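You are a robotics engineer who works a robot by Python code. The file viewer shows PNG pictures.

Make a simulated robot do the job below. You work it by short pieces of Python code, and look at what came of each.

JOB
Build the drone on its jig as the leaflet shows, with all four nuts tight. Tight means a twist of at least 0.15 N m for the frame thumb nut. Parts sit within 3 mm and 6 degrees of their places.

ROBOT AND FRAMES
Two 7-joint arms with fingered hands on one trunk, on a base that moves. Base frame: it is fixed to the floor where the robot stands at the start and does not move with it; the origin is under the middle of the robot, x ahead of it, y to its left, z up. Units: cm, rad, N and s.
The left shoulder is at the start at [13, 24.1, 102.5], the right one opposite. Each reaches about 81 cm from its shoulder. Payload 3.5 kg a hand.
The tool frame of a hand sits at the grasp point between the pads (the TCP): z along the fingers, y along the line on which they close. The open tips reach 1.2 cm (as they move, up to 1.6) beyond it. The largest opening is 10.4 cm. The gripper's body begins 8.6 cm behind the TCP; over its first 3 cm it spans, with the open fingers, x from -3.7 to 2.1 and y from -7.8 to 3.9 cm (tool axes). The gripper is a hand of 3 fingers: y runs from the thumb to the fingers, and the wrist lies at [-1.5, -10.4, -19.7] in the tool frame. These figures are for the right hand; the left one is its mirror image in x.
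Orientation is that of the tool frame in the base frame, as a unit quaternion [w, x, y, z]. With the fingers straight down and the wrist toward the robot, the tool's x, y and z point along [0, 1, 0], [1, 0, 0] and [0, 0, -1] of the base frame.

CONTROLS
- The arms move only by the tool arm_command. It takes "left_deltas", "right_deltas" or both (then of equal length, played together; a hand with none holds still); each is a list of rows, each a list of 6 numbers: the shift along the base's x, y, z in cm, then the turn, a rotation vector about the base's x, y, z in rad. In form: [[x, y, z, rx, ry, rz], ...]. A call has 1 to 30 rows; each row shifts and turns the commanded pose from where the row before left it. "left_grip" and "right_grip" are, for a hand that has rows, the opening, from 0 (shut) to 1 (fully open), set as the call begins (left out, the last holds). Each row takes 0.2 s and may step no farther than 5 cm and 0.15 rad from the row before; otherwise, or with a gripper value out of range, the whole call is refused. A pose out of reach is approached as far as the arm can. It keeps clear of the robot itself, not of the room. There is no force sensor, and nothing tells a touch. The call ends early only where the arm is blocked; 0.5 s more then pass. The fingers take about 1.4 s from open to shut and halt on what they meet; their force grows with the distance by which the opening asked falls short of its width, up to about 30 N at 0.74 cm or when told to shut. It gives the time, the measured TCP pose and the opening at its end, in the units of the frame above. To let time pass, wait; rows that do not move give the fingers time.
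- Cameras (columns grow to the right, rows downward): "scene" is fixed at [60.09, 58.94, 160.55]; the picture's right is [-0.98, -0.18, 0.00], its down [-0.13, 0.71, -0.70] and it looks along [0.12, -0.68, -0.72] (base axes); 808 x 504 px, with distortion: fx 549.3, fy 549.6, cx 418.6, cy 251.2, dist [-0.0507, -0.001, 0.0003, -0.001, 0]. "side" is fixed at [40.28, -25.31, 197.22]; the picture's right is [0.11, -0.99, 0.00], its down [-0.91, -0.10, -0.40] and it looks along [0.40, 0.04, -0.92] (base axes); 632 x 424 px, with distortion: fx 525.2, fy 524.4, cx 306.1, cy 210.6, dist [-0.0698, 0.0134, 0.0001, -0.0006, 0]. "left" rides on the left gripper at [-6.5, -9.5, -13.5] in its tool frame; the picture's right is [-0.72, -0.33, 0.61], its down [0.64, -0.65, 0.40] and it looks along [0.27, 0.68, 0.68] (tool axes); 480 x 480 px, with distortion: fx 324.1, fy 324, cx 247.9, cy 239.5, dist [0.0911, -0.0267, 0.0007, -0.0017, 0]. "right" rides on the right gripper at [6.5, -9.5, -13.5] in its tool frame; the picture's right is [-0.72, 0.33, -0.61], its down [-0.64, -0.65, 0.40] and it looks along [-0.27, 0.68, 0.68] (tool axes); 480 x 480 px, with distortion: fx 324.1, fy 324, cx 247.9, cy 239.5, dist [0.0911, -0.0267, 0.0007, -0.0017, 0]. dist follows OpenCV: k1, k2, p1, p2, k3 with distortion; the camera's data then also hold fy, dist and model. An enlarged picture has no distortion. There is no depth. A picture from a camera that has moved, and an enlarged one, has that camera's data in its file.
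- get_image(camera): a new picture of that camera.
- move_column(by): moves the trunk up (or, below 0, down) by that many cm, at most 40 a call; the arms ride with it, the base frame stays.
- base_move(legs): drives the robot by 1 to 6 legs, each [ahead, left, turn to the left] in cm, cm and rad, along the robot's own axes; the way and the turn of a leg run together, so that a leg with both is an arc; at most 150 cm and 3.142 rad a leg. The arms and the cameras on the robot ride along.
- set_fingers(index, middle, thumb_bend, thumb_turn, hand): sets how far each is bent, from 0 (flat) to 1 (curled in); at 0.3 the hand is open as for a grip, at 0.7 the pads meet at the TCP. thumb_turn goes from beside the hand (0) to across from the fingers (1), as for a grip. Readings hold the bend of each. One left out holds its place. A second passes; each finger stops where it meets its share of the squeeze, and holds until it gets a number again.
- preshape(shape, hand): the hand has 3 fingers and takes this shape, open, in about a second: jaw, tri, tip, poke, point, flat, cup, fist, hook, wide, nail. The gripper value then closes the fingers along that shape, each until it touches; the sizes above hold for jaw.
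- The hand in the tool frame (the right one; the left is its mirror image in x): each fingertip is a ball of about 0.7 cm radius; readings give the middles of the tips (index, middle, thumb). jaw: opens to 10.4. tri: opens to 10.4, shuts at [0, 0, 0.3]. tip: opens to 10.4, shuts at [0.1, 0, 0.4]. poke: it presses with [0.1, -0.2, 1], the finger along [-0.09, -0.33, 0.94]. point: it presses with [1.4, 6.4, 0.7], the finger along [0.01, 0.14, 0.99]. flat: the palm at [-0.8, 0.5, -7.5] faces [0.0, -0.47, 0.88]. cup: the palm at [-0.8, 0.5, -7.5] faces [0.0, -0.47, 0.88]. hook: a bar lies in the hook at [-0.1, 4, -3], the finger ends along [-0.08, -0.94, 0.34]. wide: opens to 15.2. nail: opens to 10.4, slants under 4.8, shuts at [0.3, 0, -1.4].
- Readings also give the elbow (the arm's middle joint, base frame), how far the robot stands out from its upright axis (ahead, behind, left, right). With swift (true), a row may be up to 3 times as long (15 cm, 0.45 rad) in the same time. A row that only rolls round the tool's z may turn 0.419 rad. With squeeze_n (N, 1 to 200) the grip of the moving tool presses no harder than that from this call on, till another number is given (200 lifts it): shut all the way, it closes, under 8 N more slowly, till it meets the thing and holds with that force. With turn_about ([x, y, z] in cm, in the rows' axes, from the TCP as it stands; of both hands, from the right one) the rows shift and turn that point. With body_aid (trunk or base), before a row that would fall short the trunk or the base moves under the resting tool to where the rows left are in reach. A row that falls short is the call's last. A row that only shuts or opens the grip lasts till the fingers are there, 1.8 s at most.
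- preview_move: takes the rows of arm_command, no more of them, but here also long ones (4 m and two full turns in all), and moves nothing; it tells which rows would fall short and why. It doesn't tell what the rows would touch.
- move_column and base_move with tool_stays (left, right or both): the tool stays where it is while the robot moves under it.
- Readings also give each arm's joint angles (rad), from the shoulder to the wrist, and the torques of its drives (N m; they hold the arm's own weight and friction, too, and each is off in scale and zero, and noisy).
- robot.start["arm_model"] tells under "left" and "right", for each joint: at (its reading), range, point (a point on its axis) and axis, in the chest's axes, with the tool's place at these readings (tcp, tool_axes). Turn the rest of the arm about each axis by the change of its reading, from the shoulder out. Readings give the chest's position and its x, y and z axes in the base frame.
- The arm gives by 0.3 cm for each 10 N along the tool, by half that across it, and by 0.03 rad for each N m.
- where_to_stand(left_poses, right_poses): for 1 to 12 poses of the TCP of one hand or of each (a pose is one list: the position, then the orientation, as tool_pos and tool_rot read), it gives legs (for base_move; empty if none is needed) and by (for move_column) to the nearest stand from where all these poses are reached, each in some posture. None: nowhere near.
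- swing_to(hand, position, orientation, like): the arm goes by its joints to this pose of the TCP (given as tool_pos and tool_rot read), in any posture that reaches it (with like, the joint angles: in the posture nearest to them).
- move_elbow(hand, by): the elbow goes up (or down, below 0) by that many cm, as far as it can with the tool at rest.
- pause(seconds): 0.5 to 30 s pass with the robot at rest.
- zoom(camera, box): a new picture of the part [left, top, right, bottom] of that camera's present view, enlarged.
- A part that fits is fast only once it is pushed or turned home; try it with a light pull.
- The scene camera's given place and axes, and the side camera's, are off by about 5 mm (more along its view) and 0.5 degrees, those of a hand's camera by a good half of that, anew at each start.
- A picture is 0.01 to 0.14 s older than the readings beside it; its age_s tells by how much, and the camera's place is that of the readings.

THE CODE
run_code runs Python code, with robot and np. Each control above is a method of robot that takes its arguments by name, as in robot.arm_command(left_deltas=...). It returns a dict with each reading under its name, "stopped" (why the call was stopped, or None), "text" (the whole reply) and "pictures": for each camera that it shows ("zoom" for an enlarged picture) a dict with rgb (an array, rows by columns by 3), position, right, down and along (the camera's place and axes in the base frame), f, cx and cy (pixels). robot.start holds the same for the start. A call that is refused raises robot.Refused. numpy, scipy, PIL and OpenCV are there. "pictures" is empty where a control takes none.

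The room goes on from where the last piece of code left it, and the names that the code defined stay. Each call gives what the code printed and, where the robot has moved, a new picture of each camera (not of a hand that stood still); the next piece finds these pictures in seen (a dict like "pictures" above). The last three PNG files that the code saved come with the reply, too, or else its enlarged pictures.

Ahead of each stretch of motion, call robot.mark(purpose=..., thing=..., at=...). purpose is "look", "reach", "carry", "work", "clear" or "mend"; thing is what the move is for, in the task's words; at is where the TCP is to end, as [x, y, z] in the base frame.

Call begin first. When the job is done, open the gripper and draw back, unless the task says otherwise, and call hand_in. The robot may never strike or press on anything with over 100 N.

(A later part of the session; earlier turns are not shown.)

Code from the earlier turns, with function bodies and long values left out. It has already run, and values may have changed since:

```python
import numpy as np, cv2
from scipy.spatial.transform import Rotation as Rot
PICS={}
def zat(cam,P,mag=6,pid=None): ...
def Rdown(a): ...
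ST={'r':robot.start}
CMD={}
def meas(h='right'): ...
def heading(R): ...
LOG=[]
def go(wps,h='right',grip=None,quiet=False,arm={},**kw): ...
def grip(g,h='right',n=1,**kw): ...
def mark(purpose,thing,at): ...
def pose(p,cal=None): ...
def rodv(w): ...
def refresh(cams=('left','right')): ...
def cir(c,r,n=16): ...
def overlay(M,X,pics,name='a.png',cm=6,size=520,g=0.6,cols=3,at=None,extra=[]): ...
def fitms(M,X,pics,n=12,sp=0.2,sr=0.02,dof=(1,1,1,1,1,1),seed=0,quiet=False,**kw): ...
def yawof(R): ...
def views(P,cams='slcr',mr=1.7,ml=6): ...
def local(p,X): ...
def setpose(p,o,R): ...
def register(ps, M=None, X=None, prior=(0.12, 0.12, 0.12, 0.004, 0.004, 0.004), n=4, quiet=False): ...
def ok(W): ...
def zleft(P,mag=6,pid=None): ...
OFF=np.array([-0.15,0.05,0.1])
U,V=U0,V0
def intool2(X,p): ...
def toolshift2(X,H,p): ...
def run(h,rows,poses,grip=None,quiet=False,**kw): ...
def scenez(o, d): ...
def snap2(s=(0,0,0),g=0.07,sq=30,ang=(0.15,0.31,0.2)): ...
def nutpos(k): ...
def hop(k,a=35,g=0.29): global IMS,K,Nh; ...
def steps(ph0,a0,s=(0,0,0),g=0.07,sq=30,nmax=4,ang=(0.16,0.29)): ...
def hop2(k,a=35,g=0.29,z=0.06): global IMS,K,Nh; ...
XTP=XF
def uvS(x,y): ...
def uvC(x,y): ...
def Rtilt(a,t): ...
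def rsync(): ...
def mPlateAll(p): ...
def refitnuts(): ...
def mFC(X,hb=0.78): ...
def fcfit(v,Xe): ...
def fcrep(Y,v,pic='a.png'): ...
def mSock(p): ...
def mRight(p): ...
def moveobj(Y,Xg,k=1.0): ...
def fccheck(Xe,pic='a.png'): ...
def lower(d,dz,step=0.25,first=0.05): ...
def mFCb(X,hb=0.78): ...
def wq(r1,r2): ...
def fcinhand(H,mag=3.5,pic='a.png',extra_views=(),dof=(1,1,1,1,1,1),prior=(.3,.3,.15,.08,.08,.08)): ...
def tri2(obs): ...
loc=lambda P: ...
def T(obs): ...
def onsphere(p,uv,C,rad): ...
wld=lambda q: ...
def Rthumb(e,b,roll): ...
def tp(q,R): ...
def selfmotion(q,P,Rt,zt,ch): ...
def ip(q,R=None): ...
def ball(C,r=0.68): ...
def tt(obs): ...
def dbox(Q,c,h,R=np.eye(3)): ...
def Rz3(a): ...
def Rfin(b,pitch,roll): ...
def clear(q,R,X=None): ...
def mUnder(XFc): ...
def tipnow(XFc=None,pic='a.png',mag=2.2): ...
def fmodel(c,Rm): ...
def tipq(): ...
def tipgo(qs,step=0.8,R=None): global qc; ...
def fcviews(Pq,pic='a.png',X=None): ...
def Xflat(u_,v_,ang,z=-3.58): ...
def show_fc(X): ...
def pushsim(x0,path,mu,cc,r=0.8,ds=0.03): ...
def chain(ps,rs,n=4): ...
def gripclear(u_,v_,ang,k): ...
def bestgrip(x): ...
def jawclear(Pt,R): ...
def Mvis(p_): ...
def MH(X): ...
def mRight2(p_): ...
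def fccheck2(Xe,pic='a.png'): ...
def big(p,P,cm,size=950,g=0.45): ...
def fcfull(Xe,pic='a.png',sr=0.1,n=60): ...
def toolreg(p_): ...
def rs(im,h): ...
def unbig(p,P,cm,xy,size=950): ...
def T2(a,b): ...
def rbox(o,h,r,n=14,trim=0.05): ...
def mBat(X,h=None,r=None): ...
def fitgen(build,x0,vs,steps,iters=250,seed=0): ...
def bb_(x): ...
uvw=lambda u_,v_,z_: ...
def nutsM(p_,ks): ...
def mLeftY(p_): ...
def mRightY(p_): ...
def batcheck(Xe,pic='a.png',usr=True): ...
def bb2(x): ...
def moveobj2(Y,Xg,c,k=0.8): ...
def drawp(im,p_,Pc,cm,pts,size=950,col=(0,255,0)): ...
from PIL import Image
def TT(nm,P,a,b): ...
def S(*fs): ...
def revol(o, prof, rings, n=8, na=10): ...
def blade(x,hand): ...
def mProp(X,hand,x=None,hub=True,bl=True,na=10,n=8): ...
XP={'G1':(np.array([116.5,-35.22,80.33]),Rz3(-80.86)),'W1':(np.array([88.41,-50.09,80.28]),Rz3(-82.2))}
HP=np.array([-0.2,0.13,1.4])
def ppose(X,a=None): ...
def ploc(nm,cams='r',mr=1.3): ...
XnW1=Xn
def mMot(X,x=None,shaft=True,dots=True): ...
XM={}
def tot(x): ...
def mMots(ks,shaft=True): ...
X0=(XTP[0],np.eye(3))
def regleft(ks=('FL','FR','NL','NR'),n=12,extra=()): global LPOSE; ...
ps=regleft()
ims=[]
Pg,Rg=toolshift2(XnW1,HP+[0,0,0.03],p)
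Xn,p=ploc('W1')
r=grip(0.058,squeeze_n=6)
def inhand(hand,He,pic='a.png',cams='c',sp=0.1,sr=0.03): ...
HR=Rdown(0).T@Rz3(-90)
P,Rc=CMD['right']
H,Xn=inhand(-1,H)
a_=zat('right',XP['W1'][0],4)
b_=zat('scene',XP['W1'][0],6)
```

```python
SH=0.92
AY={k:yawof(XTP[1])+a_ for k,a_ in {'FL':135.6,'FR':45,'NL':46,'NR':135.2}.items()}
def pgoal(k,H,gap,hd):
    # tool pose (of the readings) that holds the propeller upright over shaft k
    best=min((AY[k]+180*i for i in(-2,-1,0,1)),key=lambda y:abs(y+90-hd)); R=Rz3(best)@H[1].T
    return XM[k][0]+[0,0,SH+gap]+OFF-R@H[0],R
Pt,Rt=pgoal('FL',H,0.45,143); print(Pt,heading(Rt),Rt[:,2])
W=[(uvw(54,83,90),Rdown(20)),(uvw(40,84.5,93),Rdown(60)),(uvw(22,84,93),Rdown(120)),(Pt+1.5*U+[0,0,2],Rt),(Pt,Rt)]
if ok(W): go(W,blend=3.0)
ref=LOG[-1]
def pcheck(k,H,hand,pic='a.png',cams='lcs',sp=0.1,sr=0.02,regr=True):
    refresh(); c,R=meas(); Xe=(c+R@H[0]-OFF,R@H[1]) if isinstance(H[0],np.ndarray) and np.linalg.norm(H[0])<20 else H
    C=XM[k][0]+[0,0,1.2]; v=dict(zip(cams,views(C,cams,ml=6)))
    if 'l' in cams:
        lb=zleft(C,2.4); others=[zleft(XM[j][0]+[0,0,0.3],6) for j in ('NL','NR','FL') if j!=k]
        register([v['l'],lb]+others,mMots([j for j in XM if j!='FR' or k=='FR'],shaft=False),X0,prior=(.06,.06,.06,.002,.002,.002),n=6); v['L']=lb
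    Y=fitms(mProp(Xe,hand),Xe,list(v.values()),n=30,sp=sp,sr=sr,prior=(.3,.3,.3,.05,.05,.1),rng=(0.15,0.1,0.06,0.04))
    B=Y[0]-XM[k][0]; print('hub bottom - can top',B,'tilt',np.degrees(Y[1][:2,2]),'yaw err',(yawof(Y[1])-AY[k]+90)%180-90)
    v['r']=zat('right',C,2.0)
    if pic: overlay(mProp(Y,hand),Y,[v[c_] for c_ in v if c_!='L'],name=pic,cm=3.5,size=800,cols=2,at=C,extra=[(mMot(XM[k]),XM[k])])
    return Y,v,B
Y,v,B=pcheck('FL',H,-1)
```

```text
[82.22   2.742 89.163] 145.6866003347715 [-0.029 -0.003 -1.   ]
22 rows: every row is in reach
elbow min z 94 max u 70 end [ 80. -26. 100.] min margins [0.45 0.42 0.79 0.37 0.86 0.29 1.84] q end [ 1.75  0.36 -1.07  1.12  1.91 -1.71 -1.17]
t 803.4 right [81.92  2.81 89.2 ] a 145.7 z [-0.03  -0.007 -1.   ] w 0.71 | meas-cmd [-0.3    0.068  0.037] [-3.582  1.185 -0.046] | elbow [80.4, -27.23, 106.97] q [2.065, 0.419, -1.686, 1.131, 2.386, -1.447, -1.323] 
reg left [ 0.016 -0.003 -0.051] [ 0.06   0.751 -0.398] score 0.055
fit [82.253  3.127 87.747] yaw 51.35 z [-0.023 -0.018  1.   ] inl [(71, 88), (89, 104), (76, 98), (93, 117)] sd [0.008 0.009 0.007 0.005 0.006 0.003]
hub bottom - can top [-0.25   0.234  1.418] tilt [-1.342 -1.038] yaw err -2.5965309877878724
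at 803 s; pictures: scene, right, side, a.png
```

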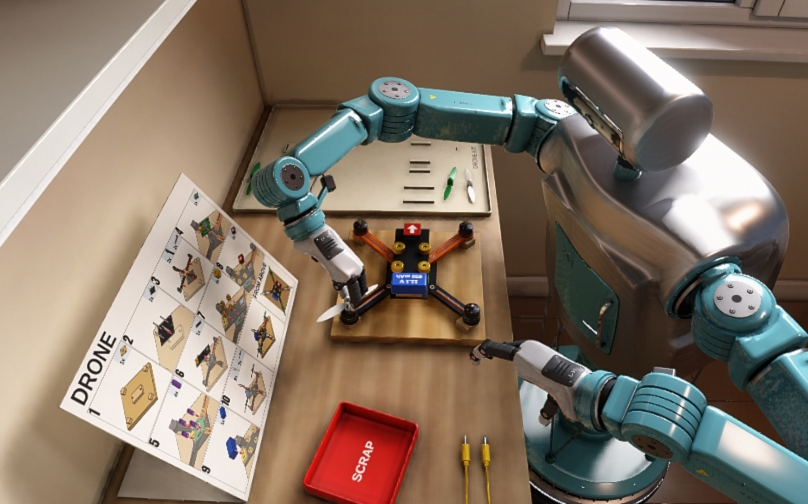

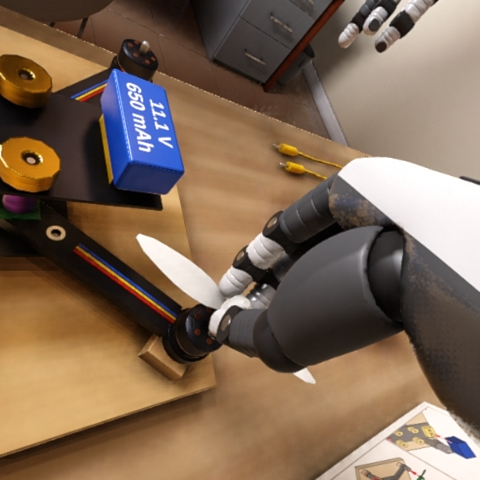

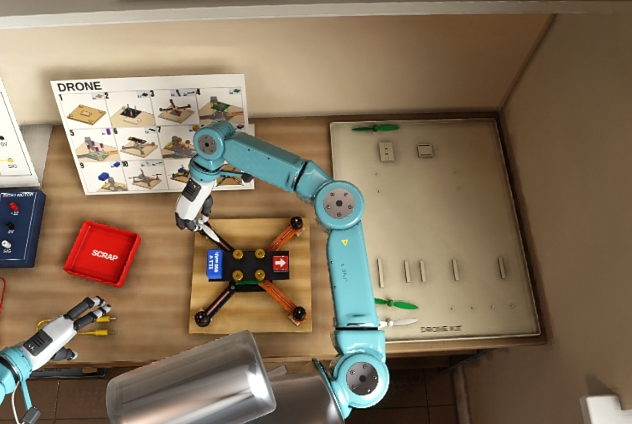

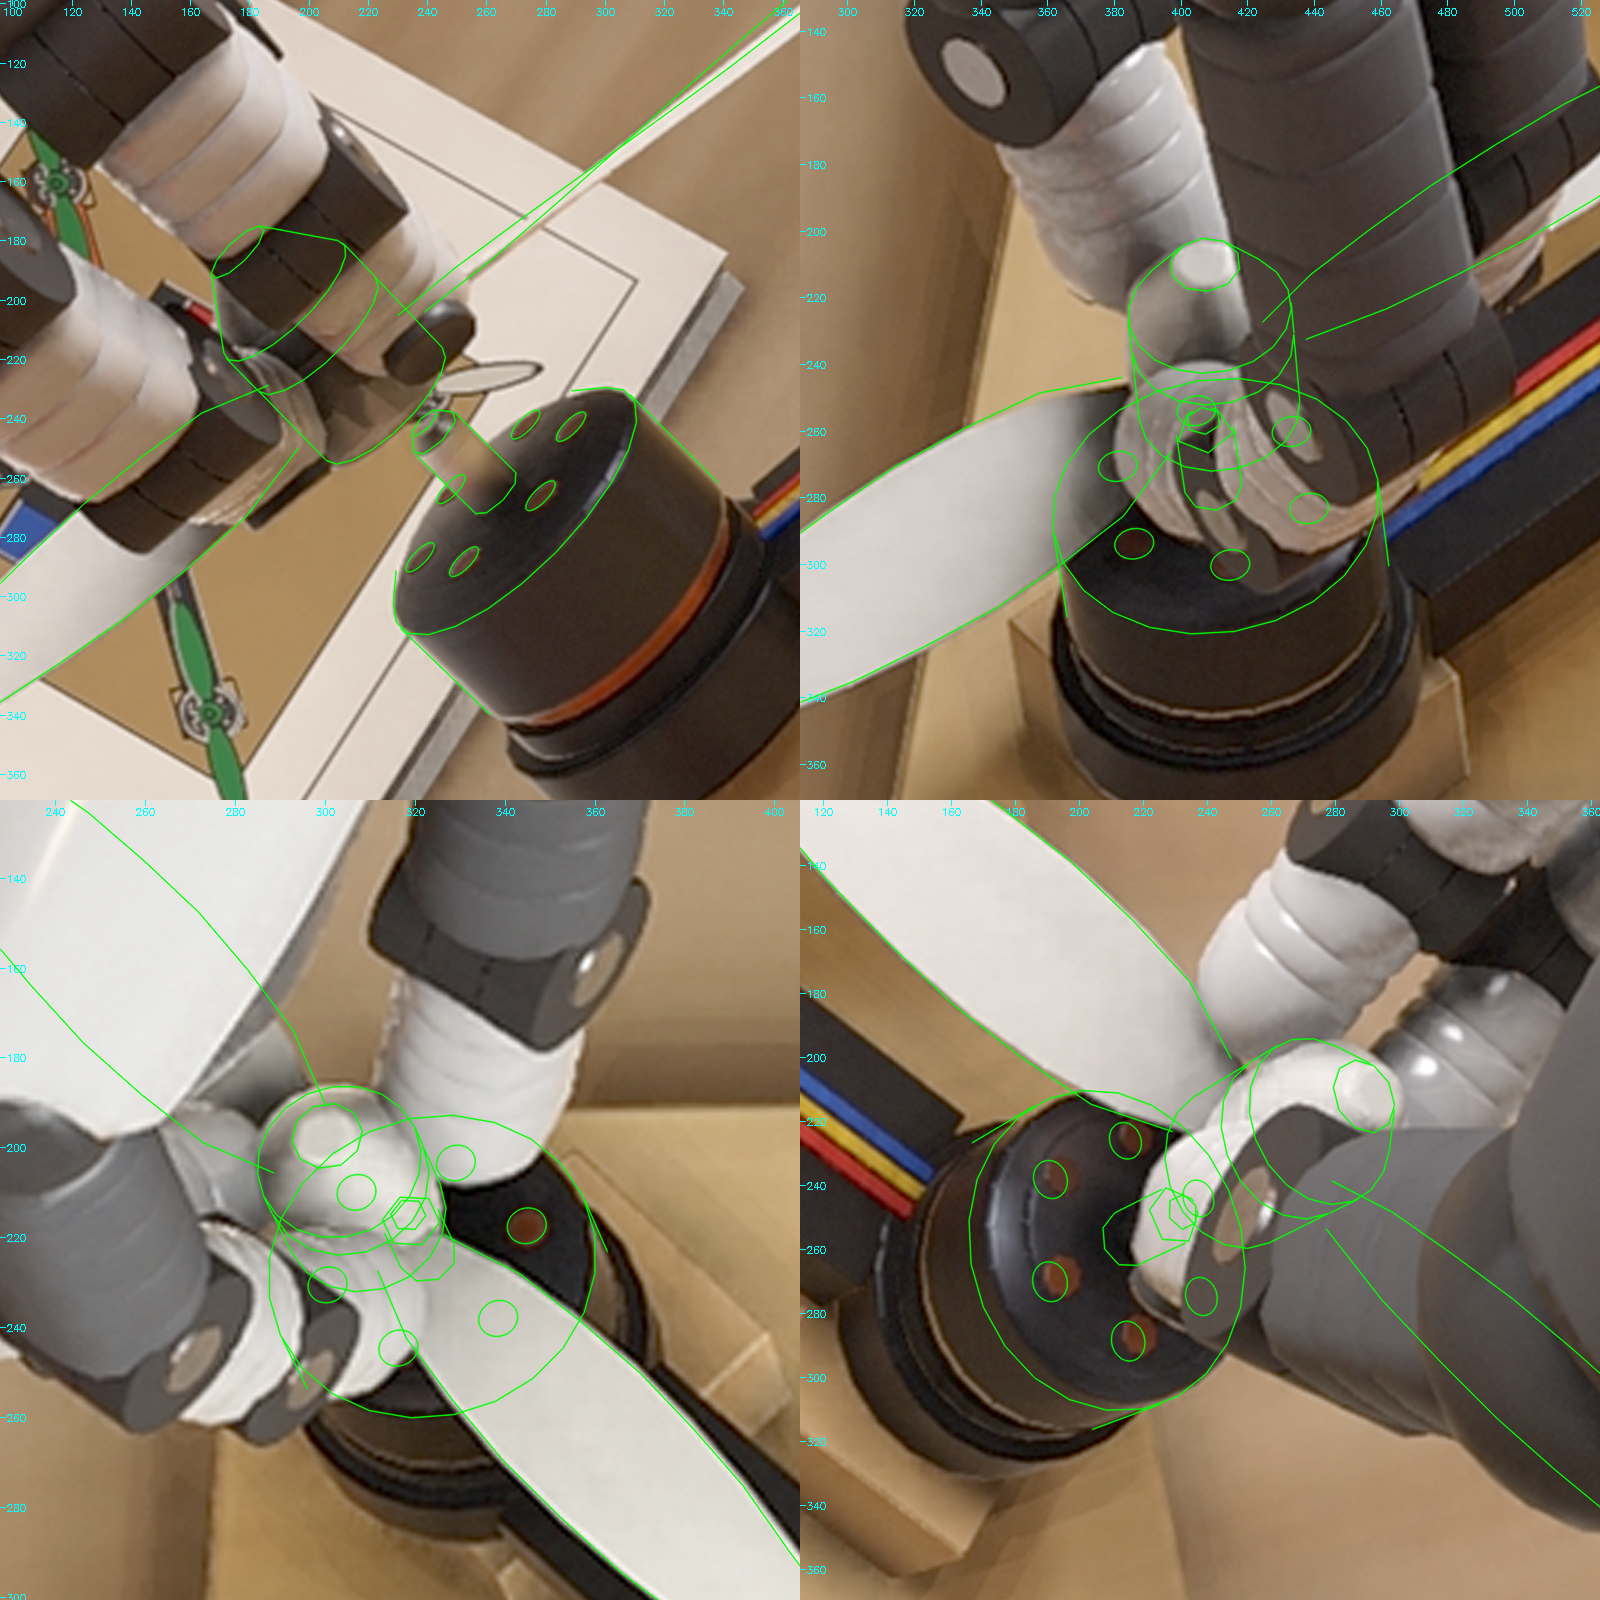

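```python
def pmove(k,Y,z,kr=0.9,kt=0.8,kp=1.0,rot=True):
    # command that takes the hub bottom to z over the can top
    P,Rc=CMD['right']; c,R=meas(); c=c-OFF
    ye=(yawof(Y[1])-AY[k]+90)%180-90; w=np.cross(Y[1][:,2],[0,0,1.])*kt+[0,0,-np.radians(ye)*kr]
    D=rodv(w if rot else w*0); d=XM[k][0]+[0,0,z]-Y[0]; d[:2]*=kp
    return P+d-(D-np.eye(3))@(Y[0]-c),D@Rc
def Hof(Y): c,R=meas(); return R.T@(Y[0]+OFF-c),R.T@Y[1]
H=Hof(Y); print(H[0])
go([pmove('FL',Y,SH+0.12)],step=0.5,rstep=0.04); ref=LOG[-1]
Y,v,B=pcheck('FL',H,-1,sp=0.06)
```

```text
[-0.438  0.027  1.344]
t 804.5 right [82.35  2.54 88.87] a 148.1 z [-0.047 -0.022 -0.999] w 0.55 | meas-cmd [-0.16   0.019  0.076] [-2.247  0.069  2.285] | elbow [80.11, -26.18, 107.47] q [2.066, 0.387, -1.716, 1.063, 2.424, -1.501, -1.388] 
reg left [ 0.027  0.007 -0.036] [-0.197  0.237 -0.09 ] score 0.055
fit [82.638  2.934 87.305] yaw 53.85 z [ 0.002 -0.058  0.998] inl [(72, 89), (92, 107), (81, 98), (90, 109)] sd [0.008 0.008 0.007 0.005 0.006 0.003]
hub bottom - can top [0.135 0.041 0.976] tilt [ 0.092 -3.342] yaw err -0.09166069811496413
at 804 s; pictures: scene, right, side, a.png
```

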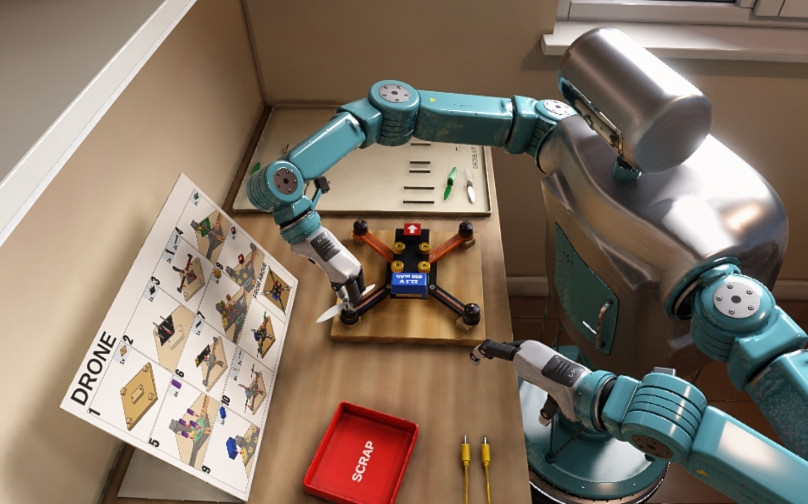

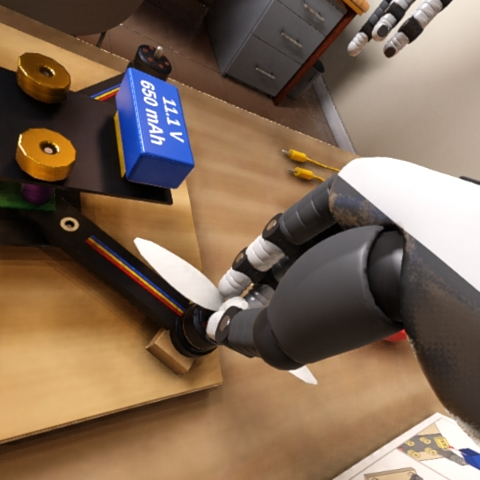

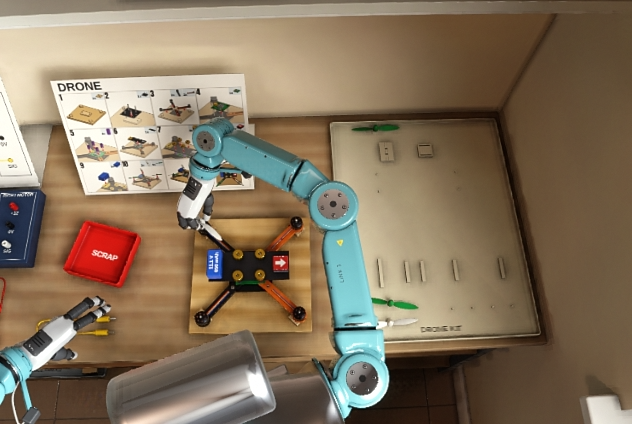

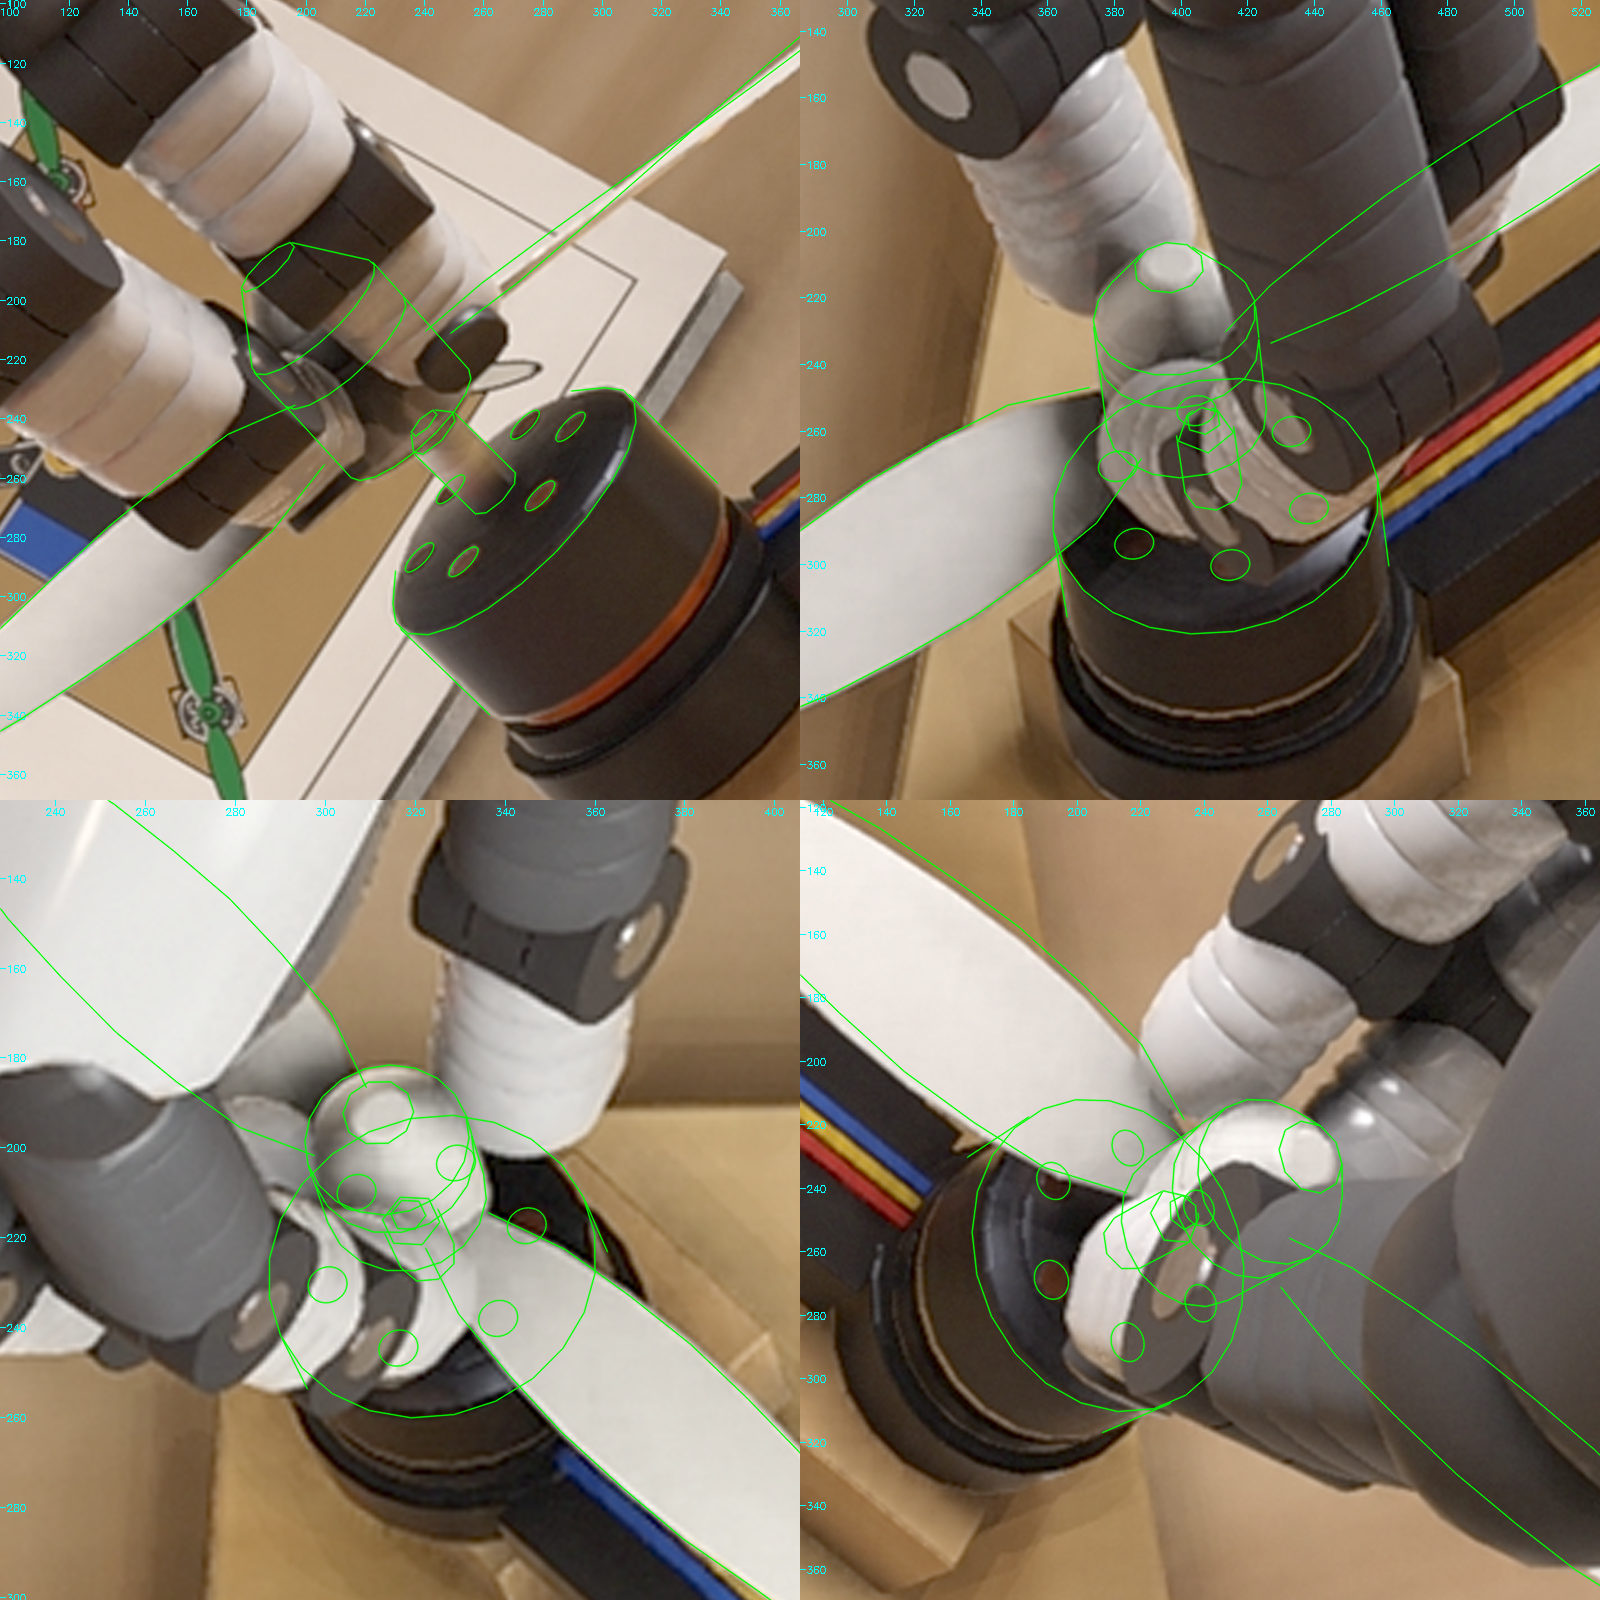

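```python
H=Hof(Y); print(H[0],np.degrees(Rot.from_matrix(H[1]@HR.T).as_rotvec()),ST['r']['right_fingertips'])
mark('work','white propeller',CMD['right'][0]-[0,0,1.0])
lower((-0.12,-0.02),0.55,step=0.25,first=0.0)
print(wq(LOG[-1],ref))
Y,v,B=pcheck('FL',H,-1,sp=0.1)
H=Hof(Y); print(H[0],np.degrees(Rot.from_matrix(H[1]@HR.T).as_rotvec()))
```

```text
[-0.513  0.075  1.447] [-0.391 -5.273  4.17 ] [[0.65, 0.98, 0.34], [-1.04, 1.01, 0.34], [-0.04, -1.22, 0.38]]
t 805.8 right [82.33  2.55 88.22] a 148.1 z [-0.048 -0.024 -0.999] w 0.79 | meas-cmd [-0.06   0.049 -0.024] [-4.964  0.848  2.342] | elbow [80.16, -26.16, 106.91] q [2.056, 0.391, -1.714, 1.066, 2.416, -1.494, -1.393] 
t 805.8 force on hand (tool) [ 0.9  1.  -0.6] Tz -0.00 +- 0.08 res [-0.3  0.5  0.4  0.2  0.   0.1 -0. ] dtau [-0.25  0.61 -0.1  -0.3  -0.29  0.17 -0.06] tips [[0.56, 0.83, 0.28], [-1.11, 0.83, 0.39], [0.01, -1.04, 0.22]]
reg left [-0.006  0.014 -0.034] [-0.269  0.876  2.321] score 0.052
fit [82.603  2.838 86.739] yaw 54.83 z [-0.027 -0.011  1.   ] inl [(80, 90), (88, 102), (83, 97), (87, 109)] sd [0.008 0.008 0.007 0.005 0.007 0.002]
hub bottom - can top [ 0.1   -0.056  0.41 ] tilt [-1.528 -0.619] yaw err 0.883799221500368
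[-0.415  0.035  1.365] [ 2.458 -4.054  3.338]
at 806 s; pictures: scene, right, side, a.png
```

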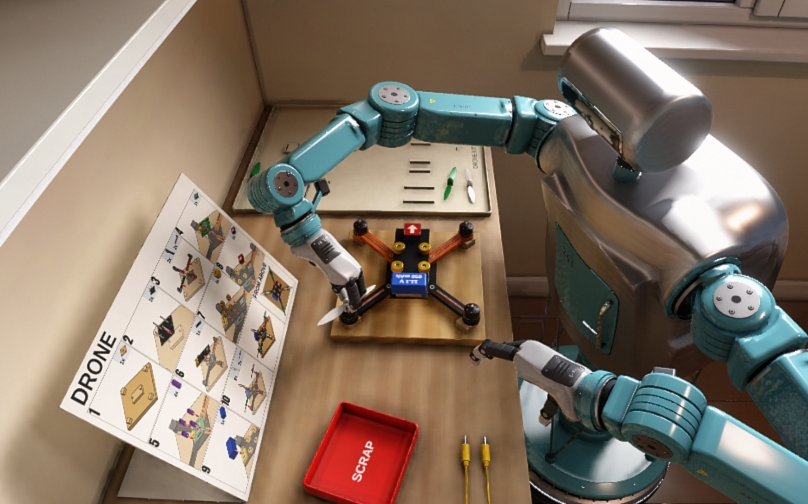

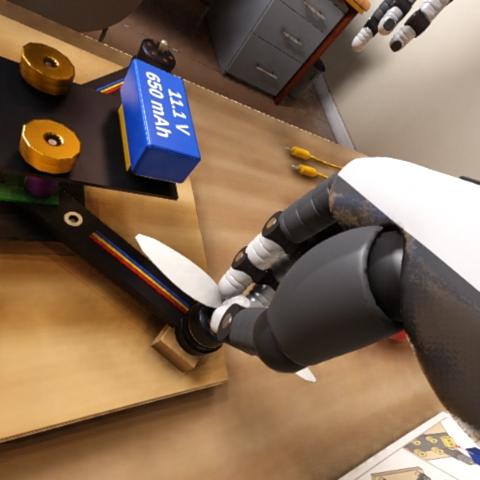

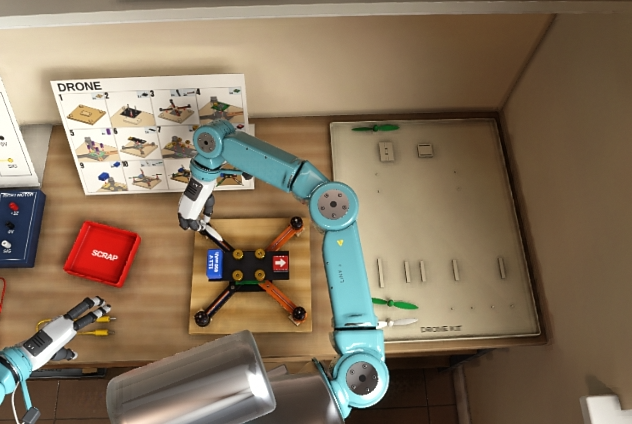

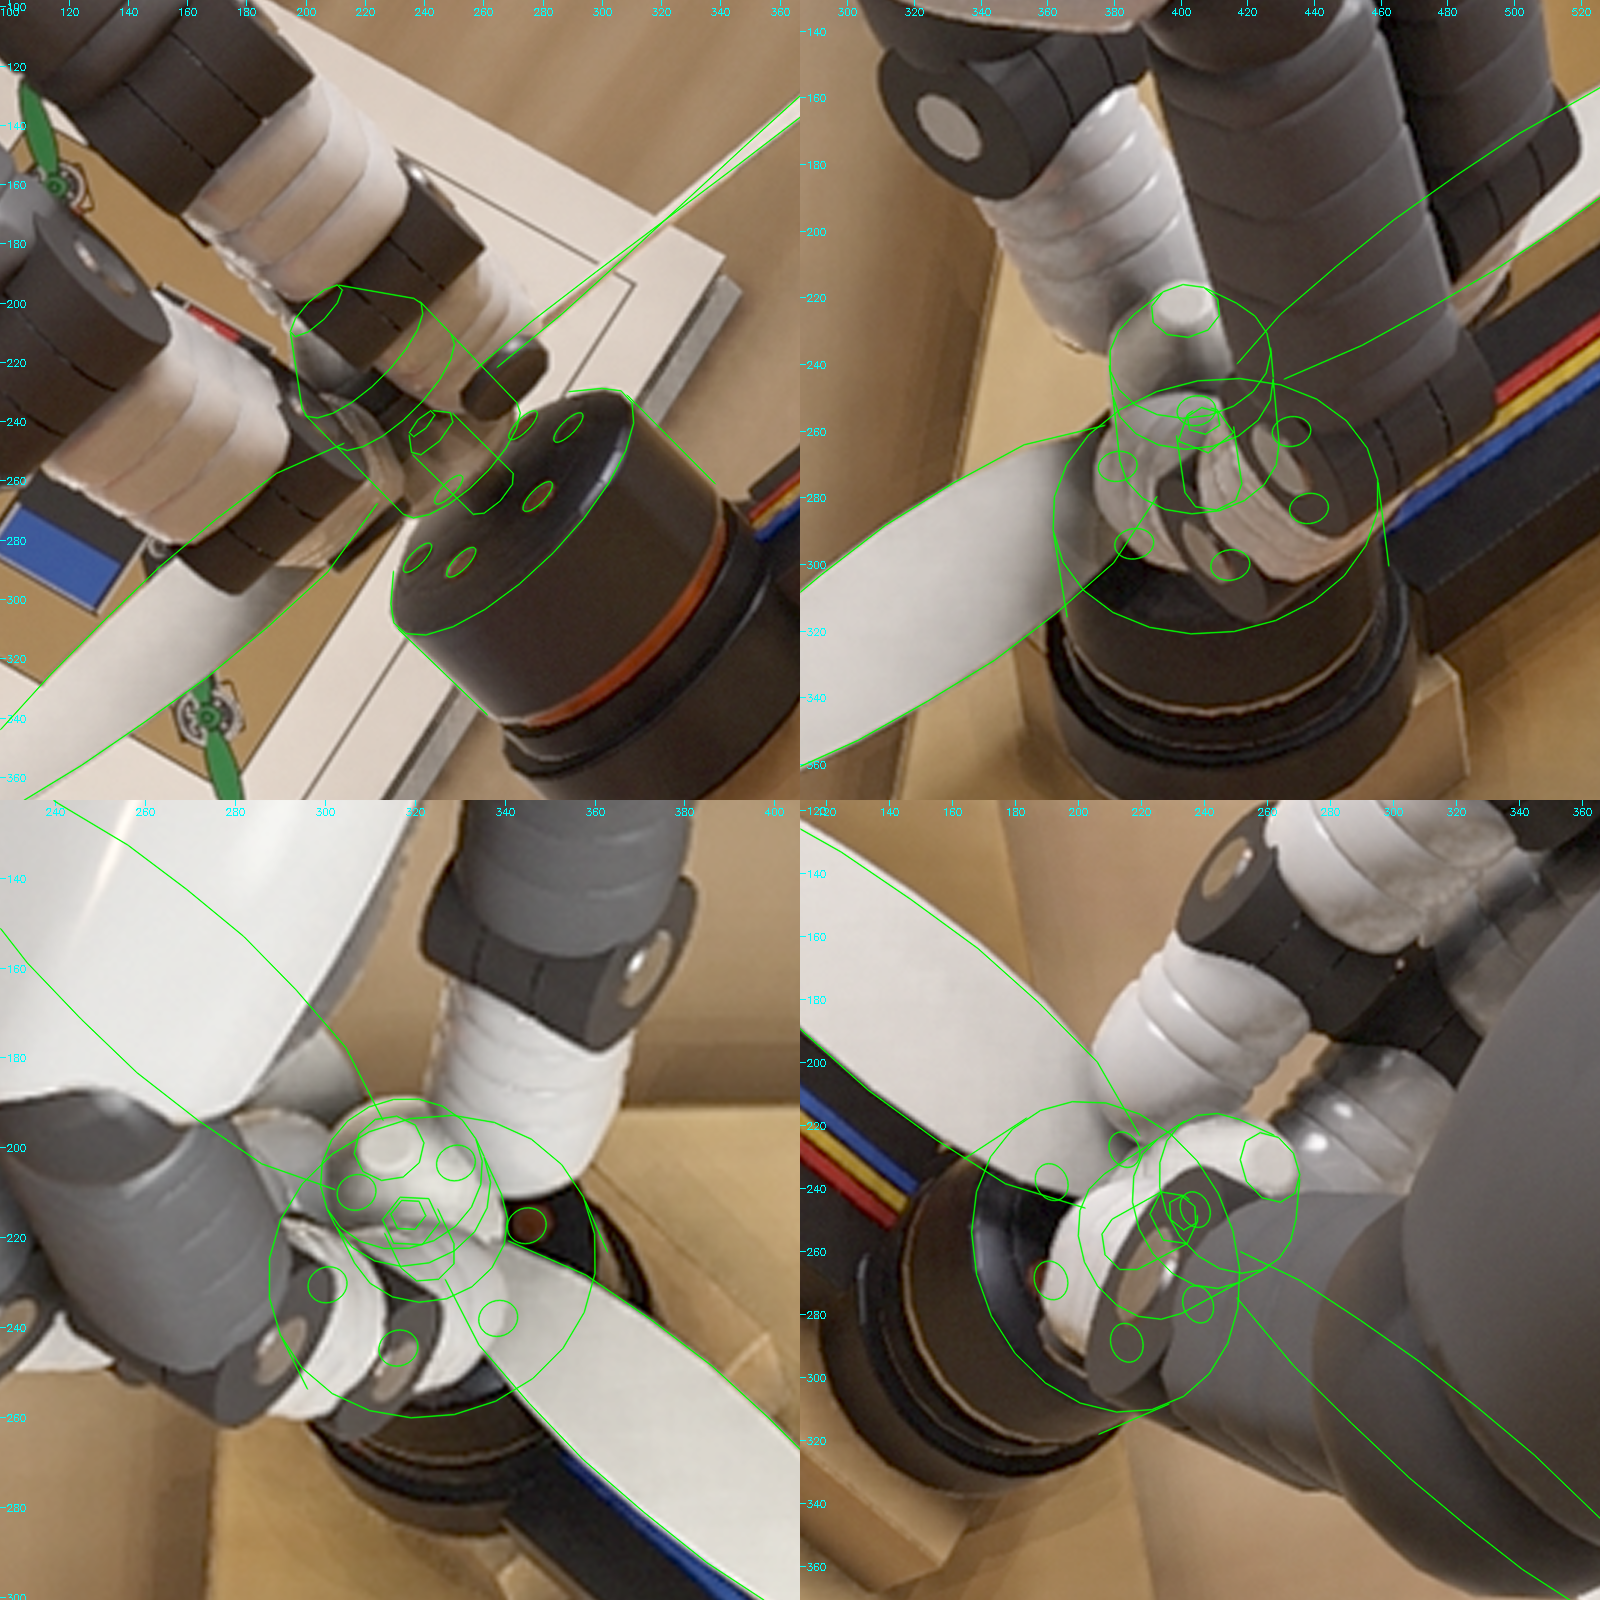

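```python
lower((-0.06,0.04),0.6,step=0.25,first=0.1)
print(wq(LOG[-1],ref))
Xe=(XM['FL'][0]+[0.03,0,0.1],Y[1])
Y,v,B=pcheck('FL',Xe,-1,sp=0.1)
H=Hof(Y); print(H[0],np.degrees(Rot.from_matrix(H[1]@HR.T).as_rotvec()))
```

```text
t 807.1 right [82.24  2.55 87.92] a 148.1 z [-0.048 -0.024 -0.999] w 0.69 | meas-cmd [-0.09   0.009  0.276] [-4.964  0.848  2.342] | elbow [80.28, -26.31, 106.26] q [2.047, 0.393, -1.712, 1.072, 2.41, -1.485, -1.393] 
t 807.1 force on hand (tool) [ 1.3  0.9 -2.5] Tz -0.04 +- 0.08 res [-0.7  0.8  0.4 -0.   0.3  0.1 -0.1] dtau [-1.33  0.61 -0.6  -0.25 -0.41  0.23 -0.13] tips [[0.56, 0.83, 0.28], [-1.11, 0.83, 0.39], [0.01, -1.04, 0.22]]
reg left [-0.013 -0.018 -0.06 ] [-0.772  4.529  2.565] score 0.049
fit [82.604  2.827 86.254] yaw 53.55 z [0.004 0.035 0.999] inl [(75, 90), (88, 103), (76, 94), (86, 112)] sd [0.008 0.008 0.007 0.006 0.007 0.002]
hub bottom - can top [ 0.101 -0.066 -0.075] tilt [0.209 2.003] yaw err -0.3999631640713659
[-0.463 -0.053  1.545] [ 2.447 -0.934  4.638]
at 807 s; pictures: scene, right, side, a.png
```

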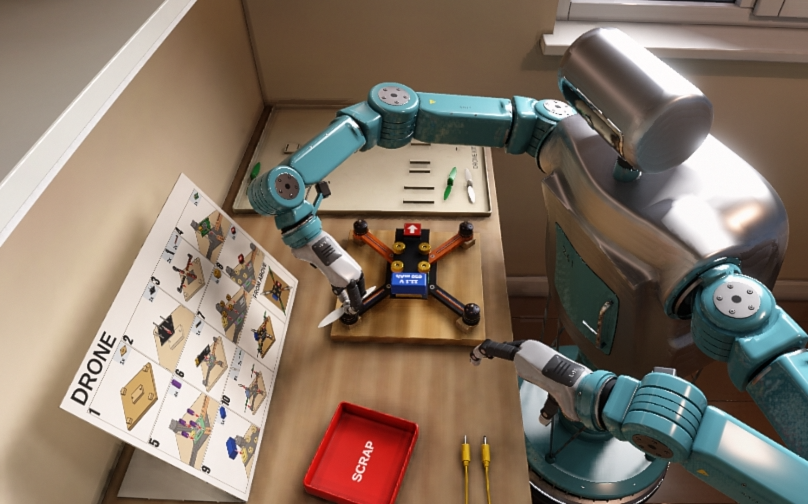

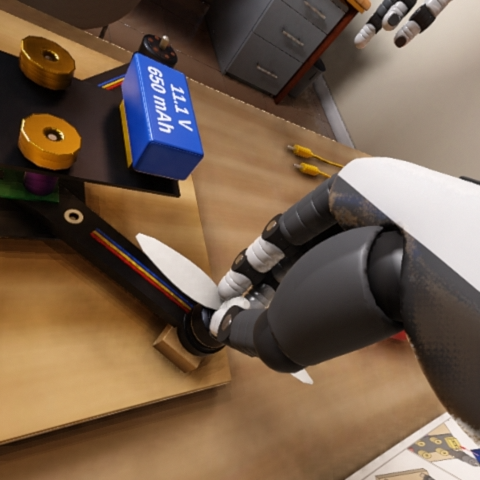

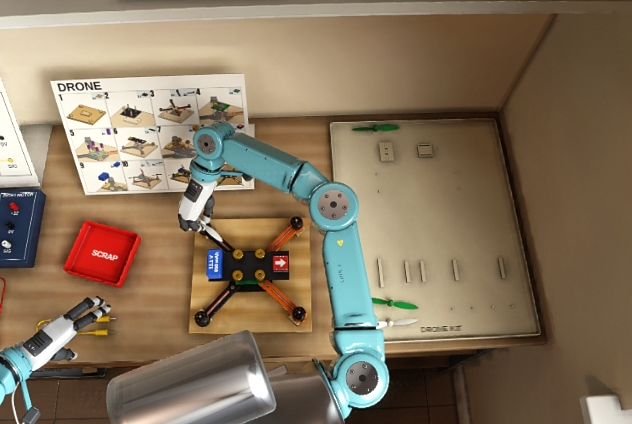

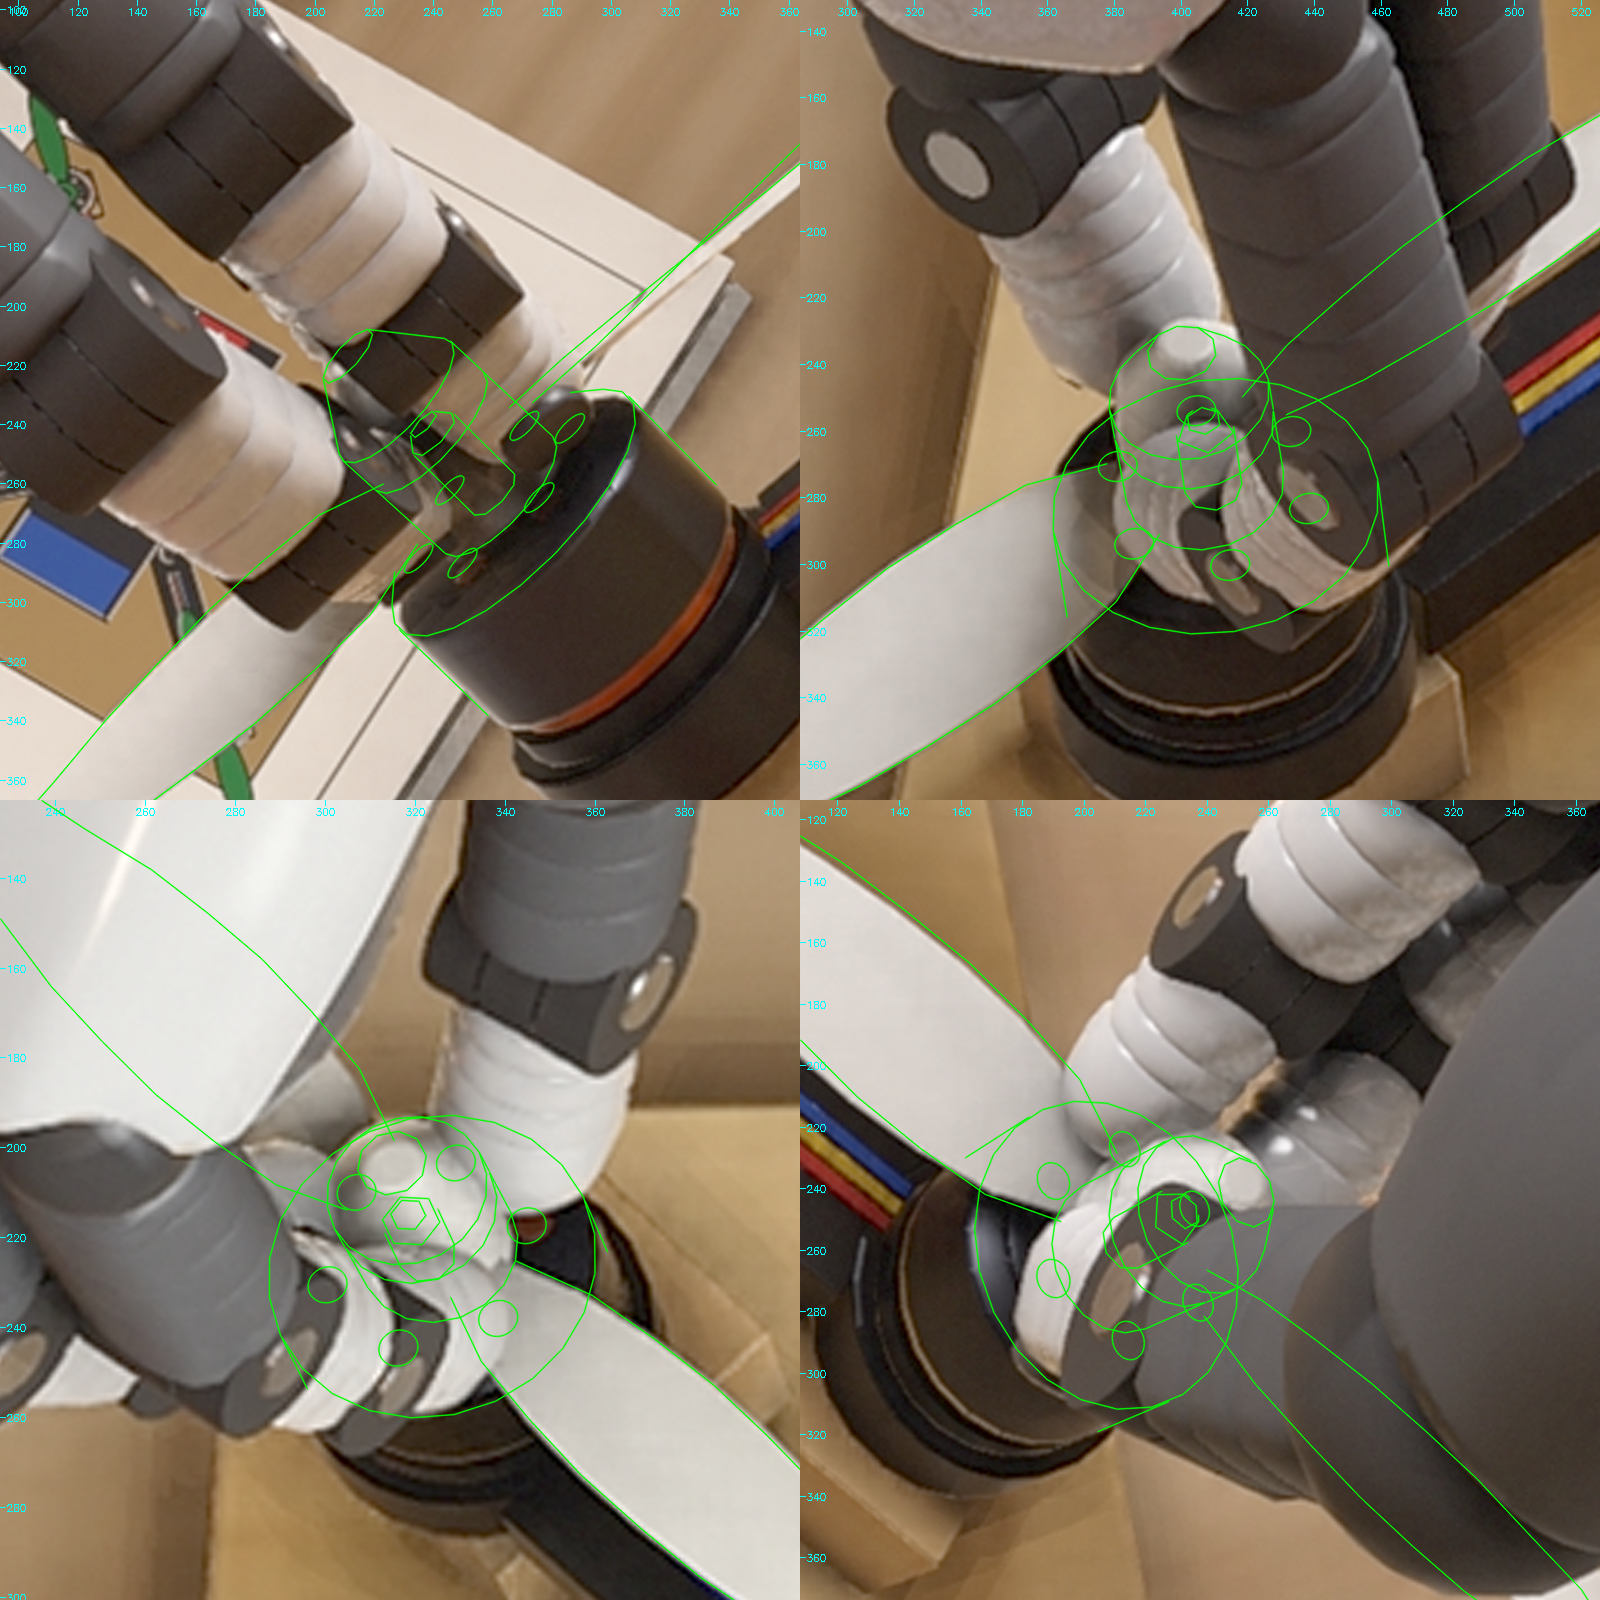

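```python
def mCan(X,dots=False):
    def f(p_):
        o=local(p_,X); M=revol(o,[(1.41,-1.4),(1.41,-0.23),(1.17,0),(0,0)],(0,1),8,14)
        return M+([cir((0.88*np.cos(t),0.88*np.sin(t),0.01),0.167,8) for t in np.arange(6)*np.pi/3] if dots else [])
    return f
C=XM['FL'][0]
a_=zleft(C,6); o_=[zleft(XM[j][0]+[0,0,0.3],6) for j in ('NL','NR','FR')]
register([a_]+o_,mMots(['NL','NR','FR']),X0,prior=(.1,.1,.1,.003,.003,.003),n=10)
lb=zleft(C,2.4); setpose(lb,*pose(a_))
vs=[a_,zat('scene',C,6),zat('side',C,6)]
Xc=fitms(mCan(XM['FL'],True),XM['FL'],vs,dof=(1,1,1,0,0,0),n=12,sp=0.05,rng=(0.12,0.08,0.05,0.04)); print('motor moved',Xc[0]-C)
Y=fitms(mProp(Y,-1),Y,vs+[lb],n=12,sp=0.04,sr=0.01,prior=(.3,.3,.3,.05,.05,.1),rng=(0.15,0.1,0.06,0.04)); print(Y[0]-Xc[0])
overlay(mProp(Y,-1),Y,vs[:1],name='a.png',cm=2.2,size=1000,cols=1,at=C,extra=[(mCan(Xc,True),Xc)],g=0.4)
Image.fromarray(big(a_,C+[0,0,0.3],2.2,1000,0.35)).save('b.png')
```

```text
reg left [-0.044  0.     0.008] [ 0.52  -0.104  2.507] score 0.039
fit [82.529  2.888 86.348] yaw -5.31 z [0. 0. 1.] inl [(72, 84), (51, 63), (53, 73)] sd [0.009 0.007 0.009]
motor moved [ 0.026 -0.005  0.019]
fit [82.593  2.869 86.316] yaw 54.45 z [-0.019  0.017  1.   ] inl [(80, 94), (91, 103), (84, 102), (93, 115)] sd [0.008 0.008 0.007 0.005 0.006 0.002]
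[ 0.063 -0.019 -0.032]
at 807 s; pictures: a.png, b.png
```

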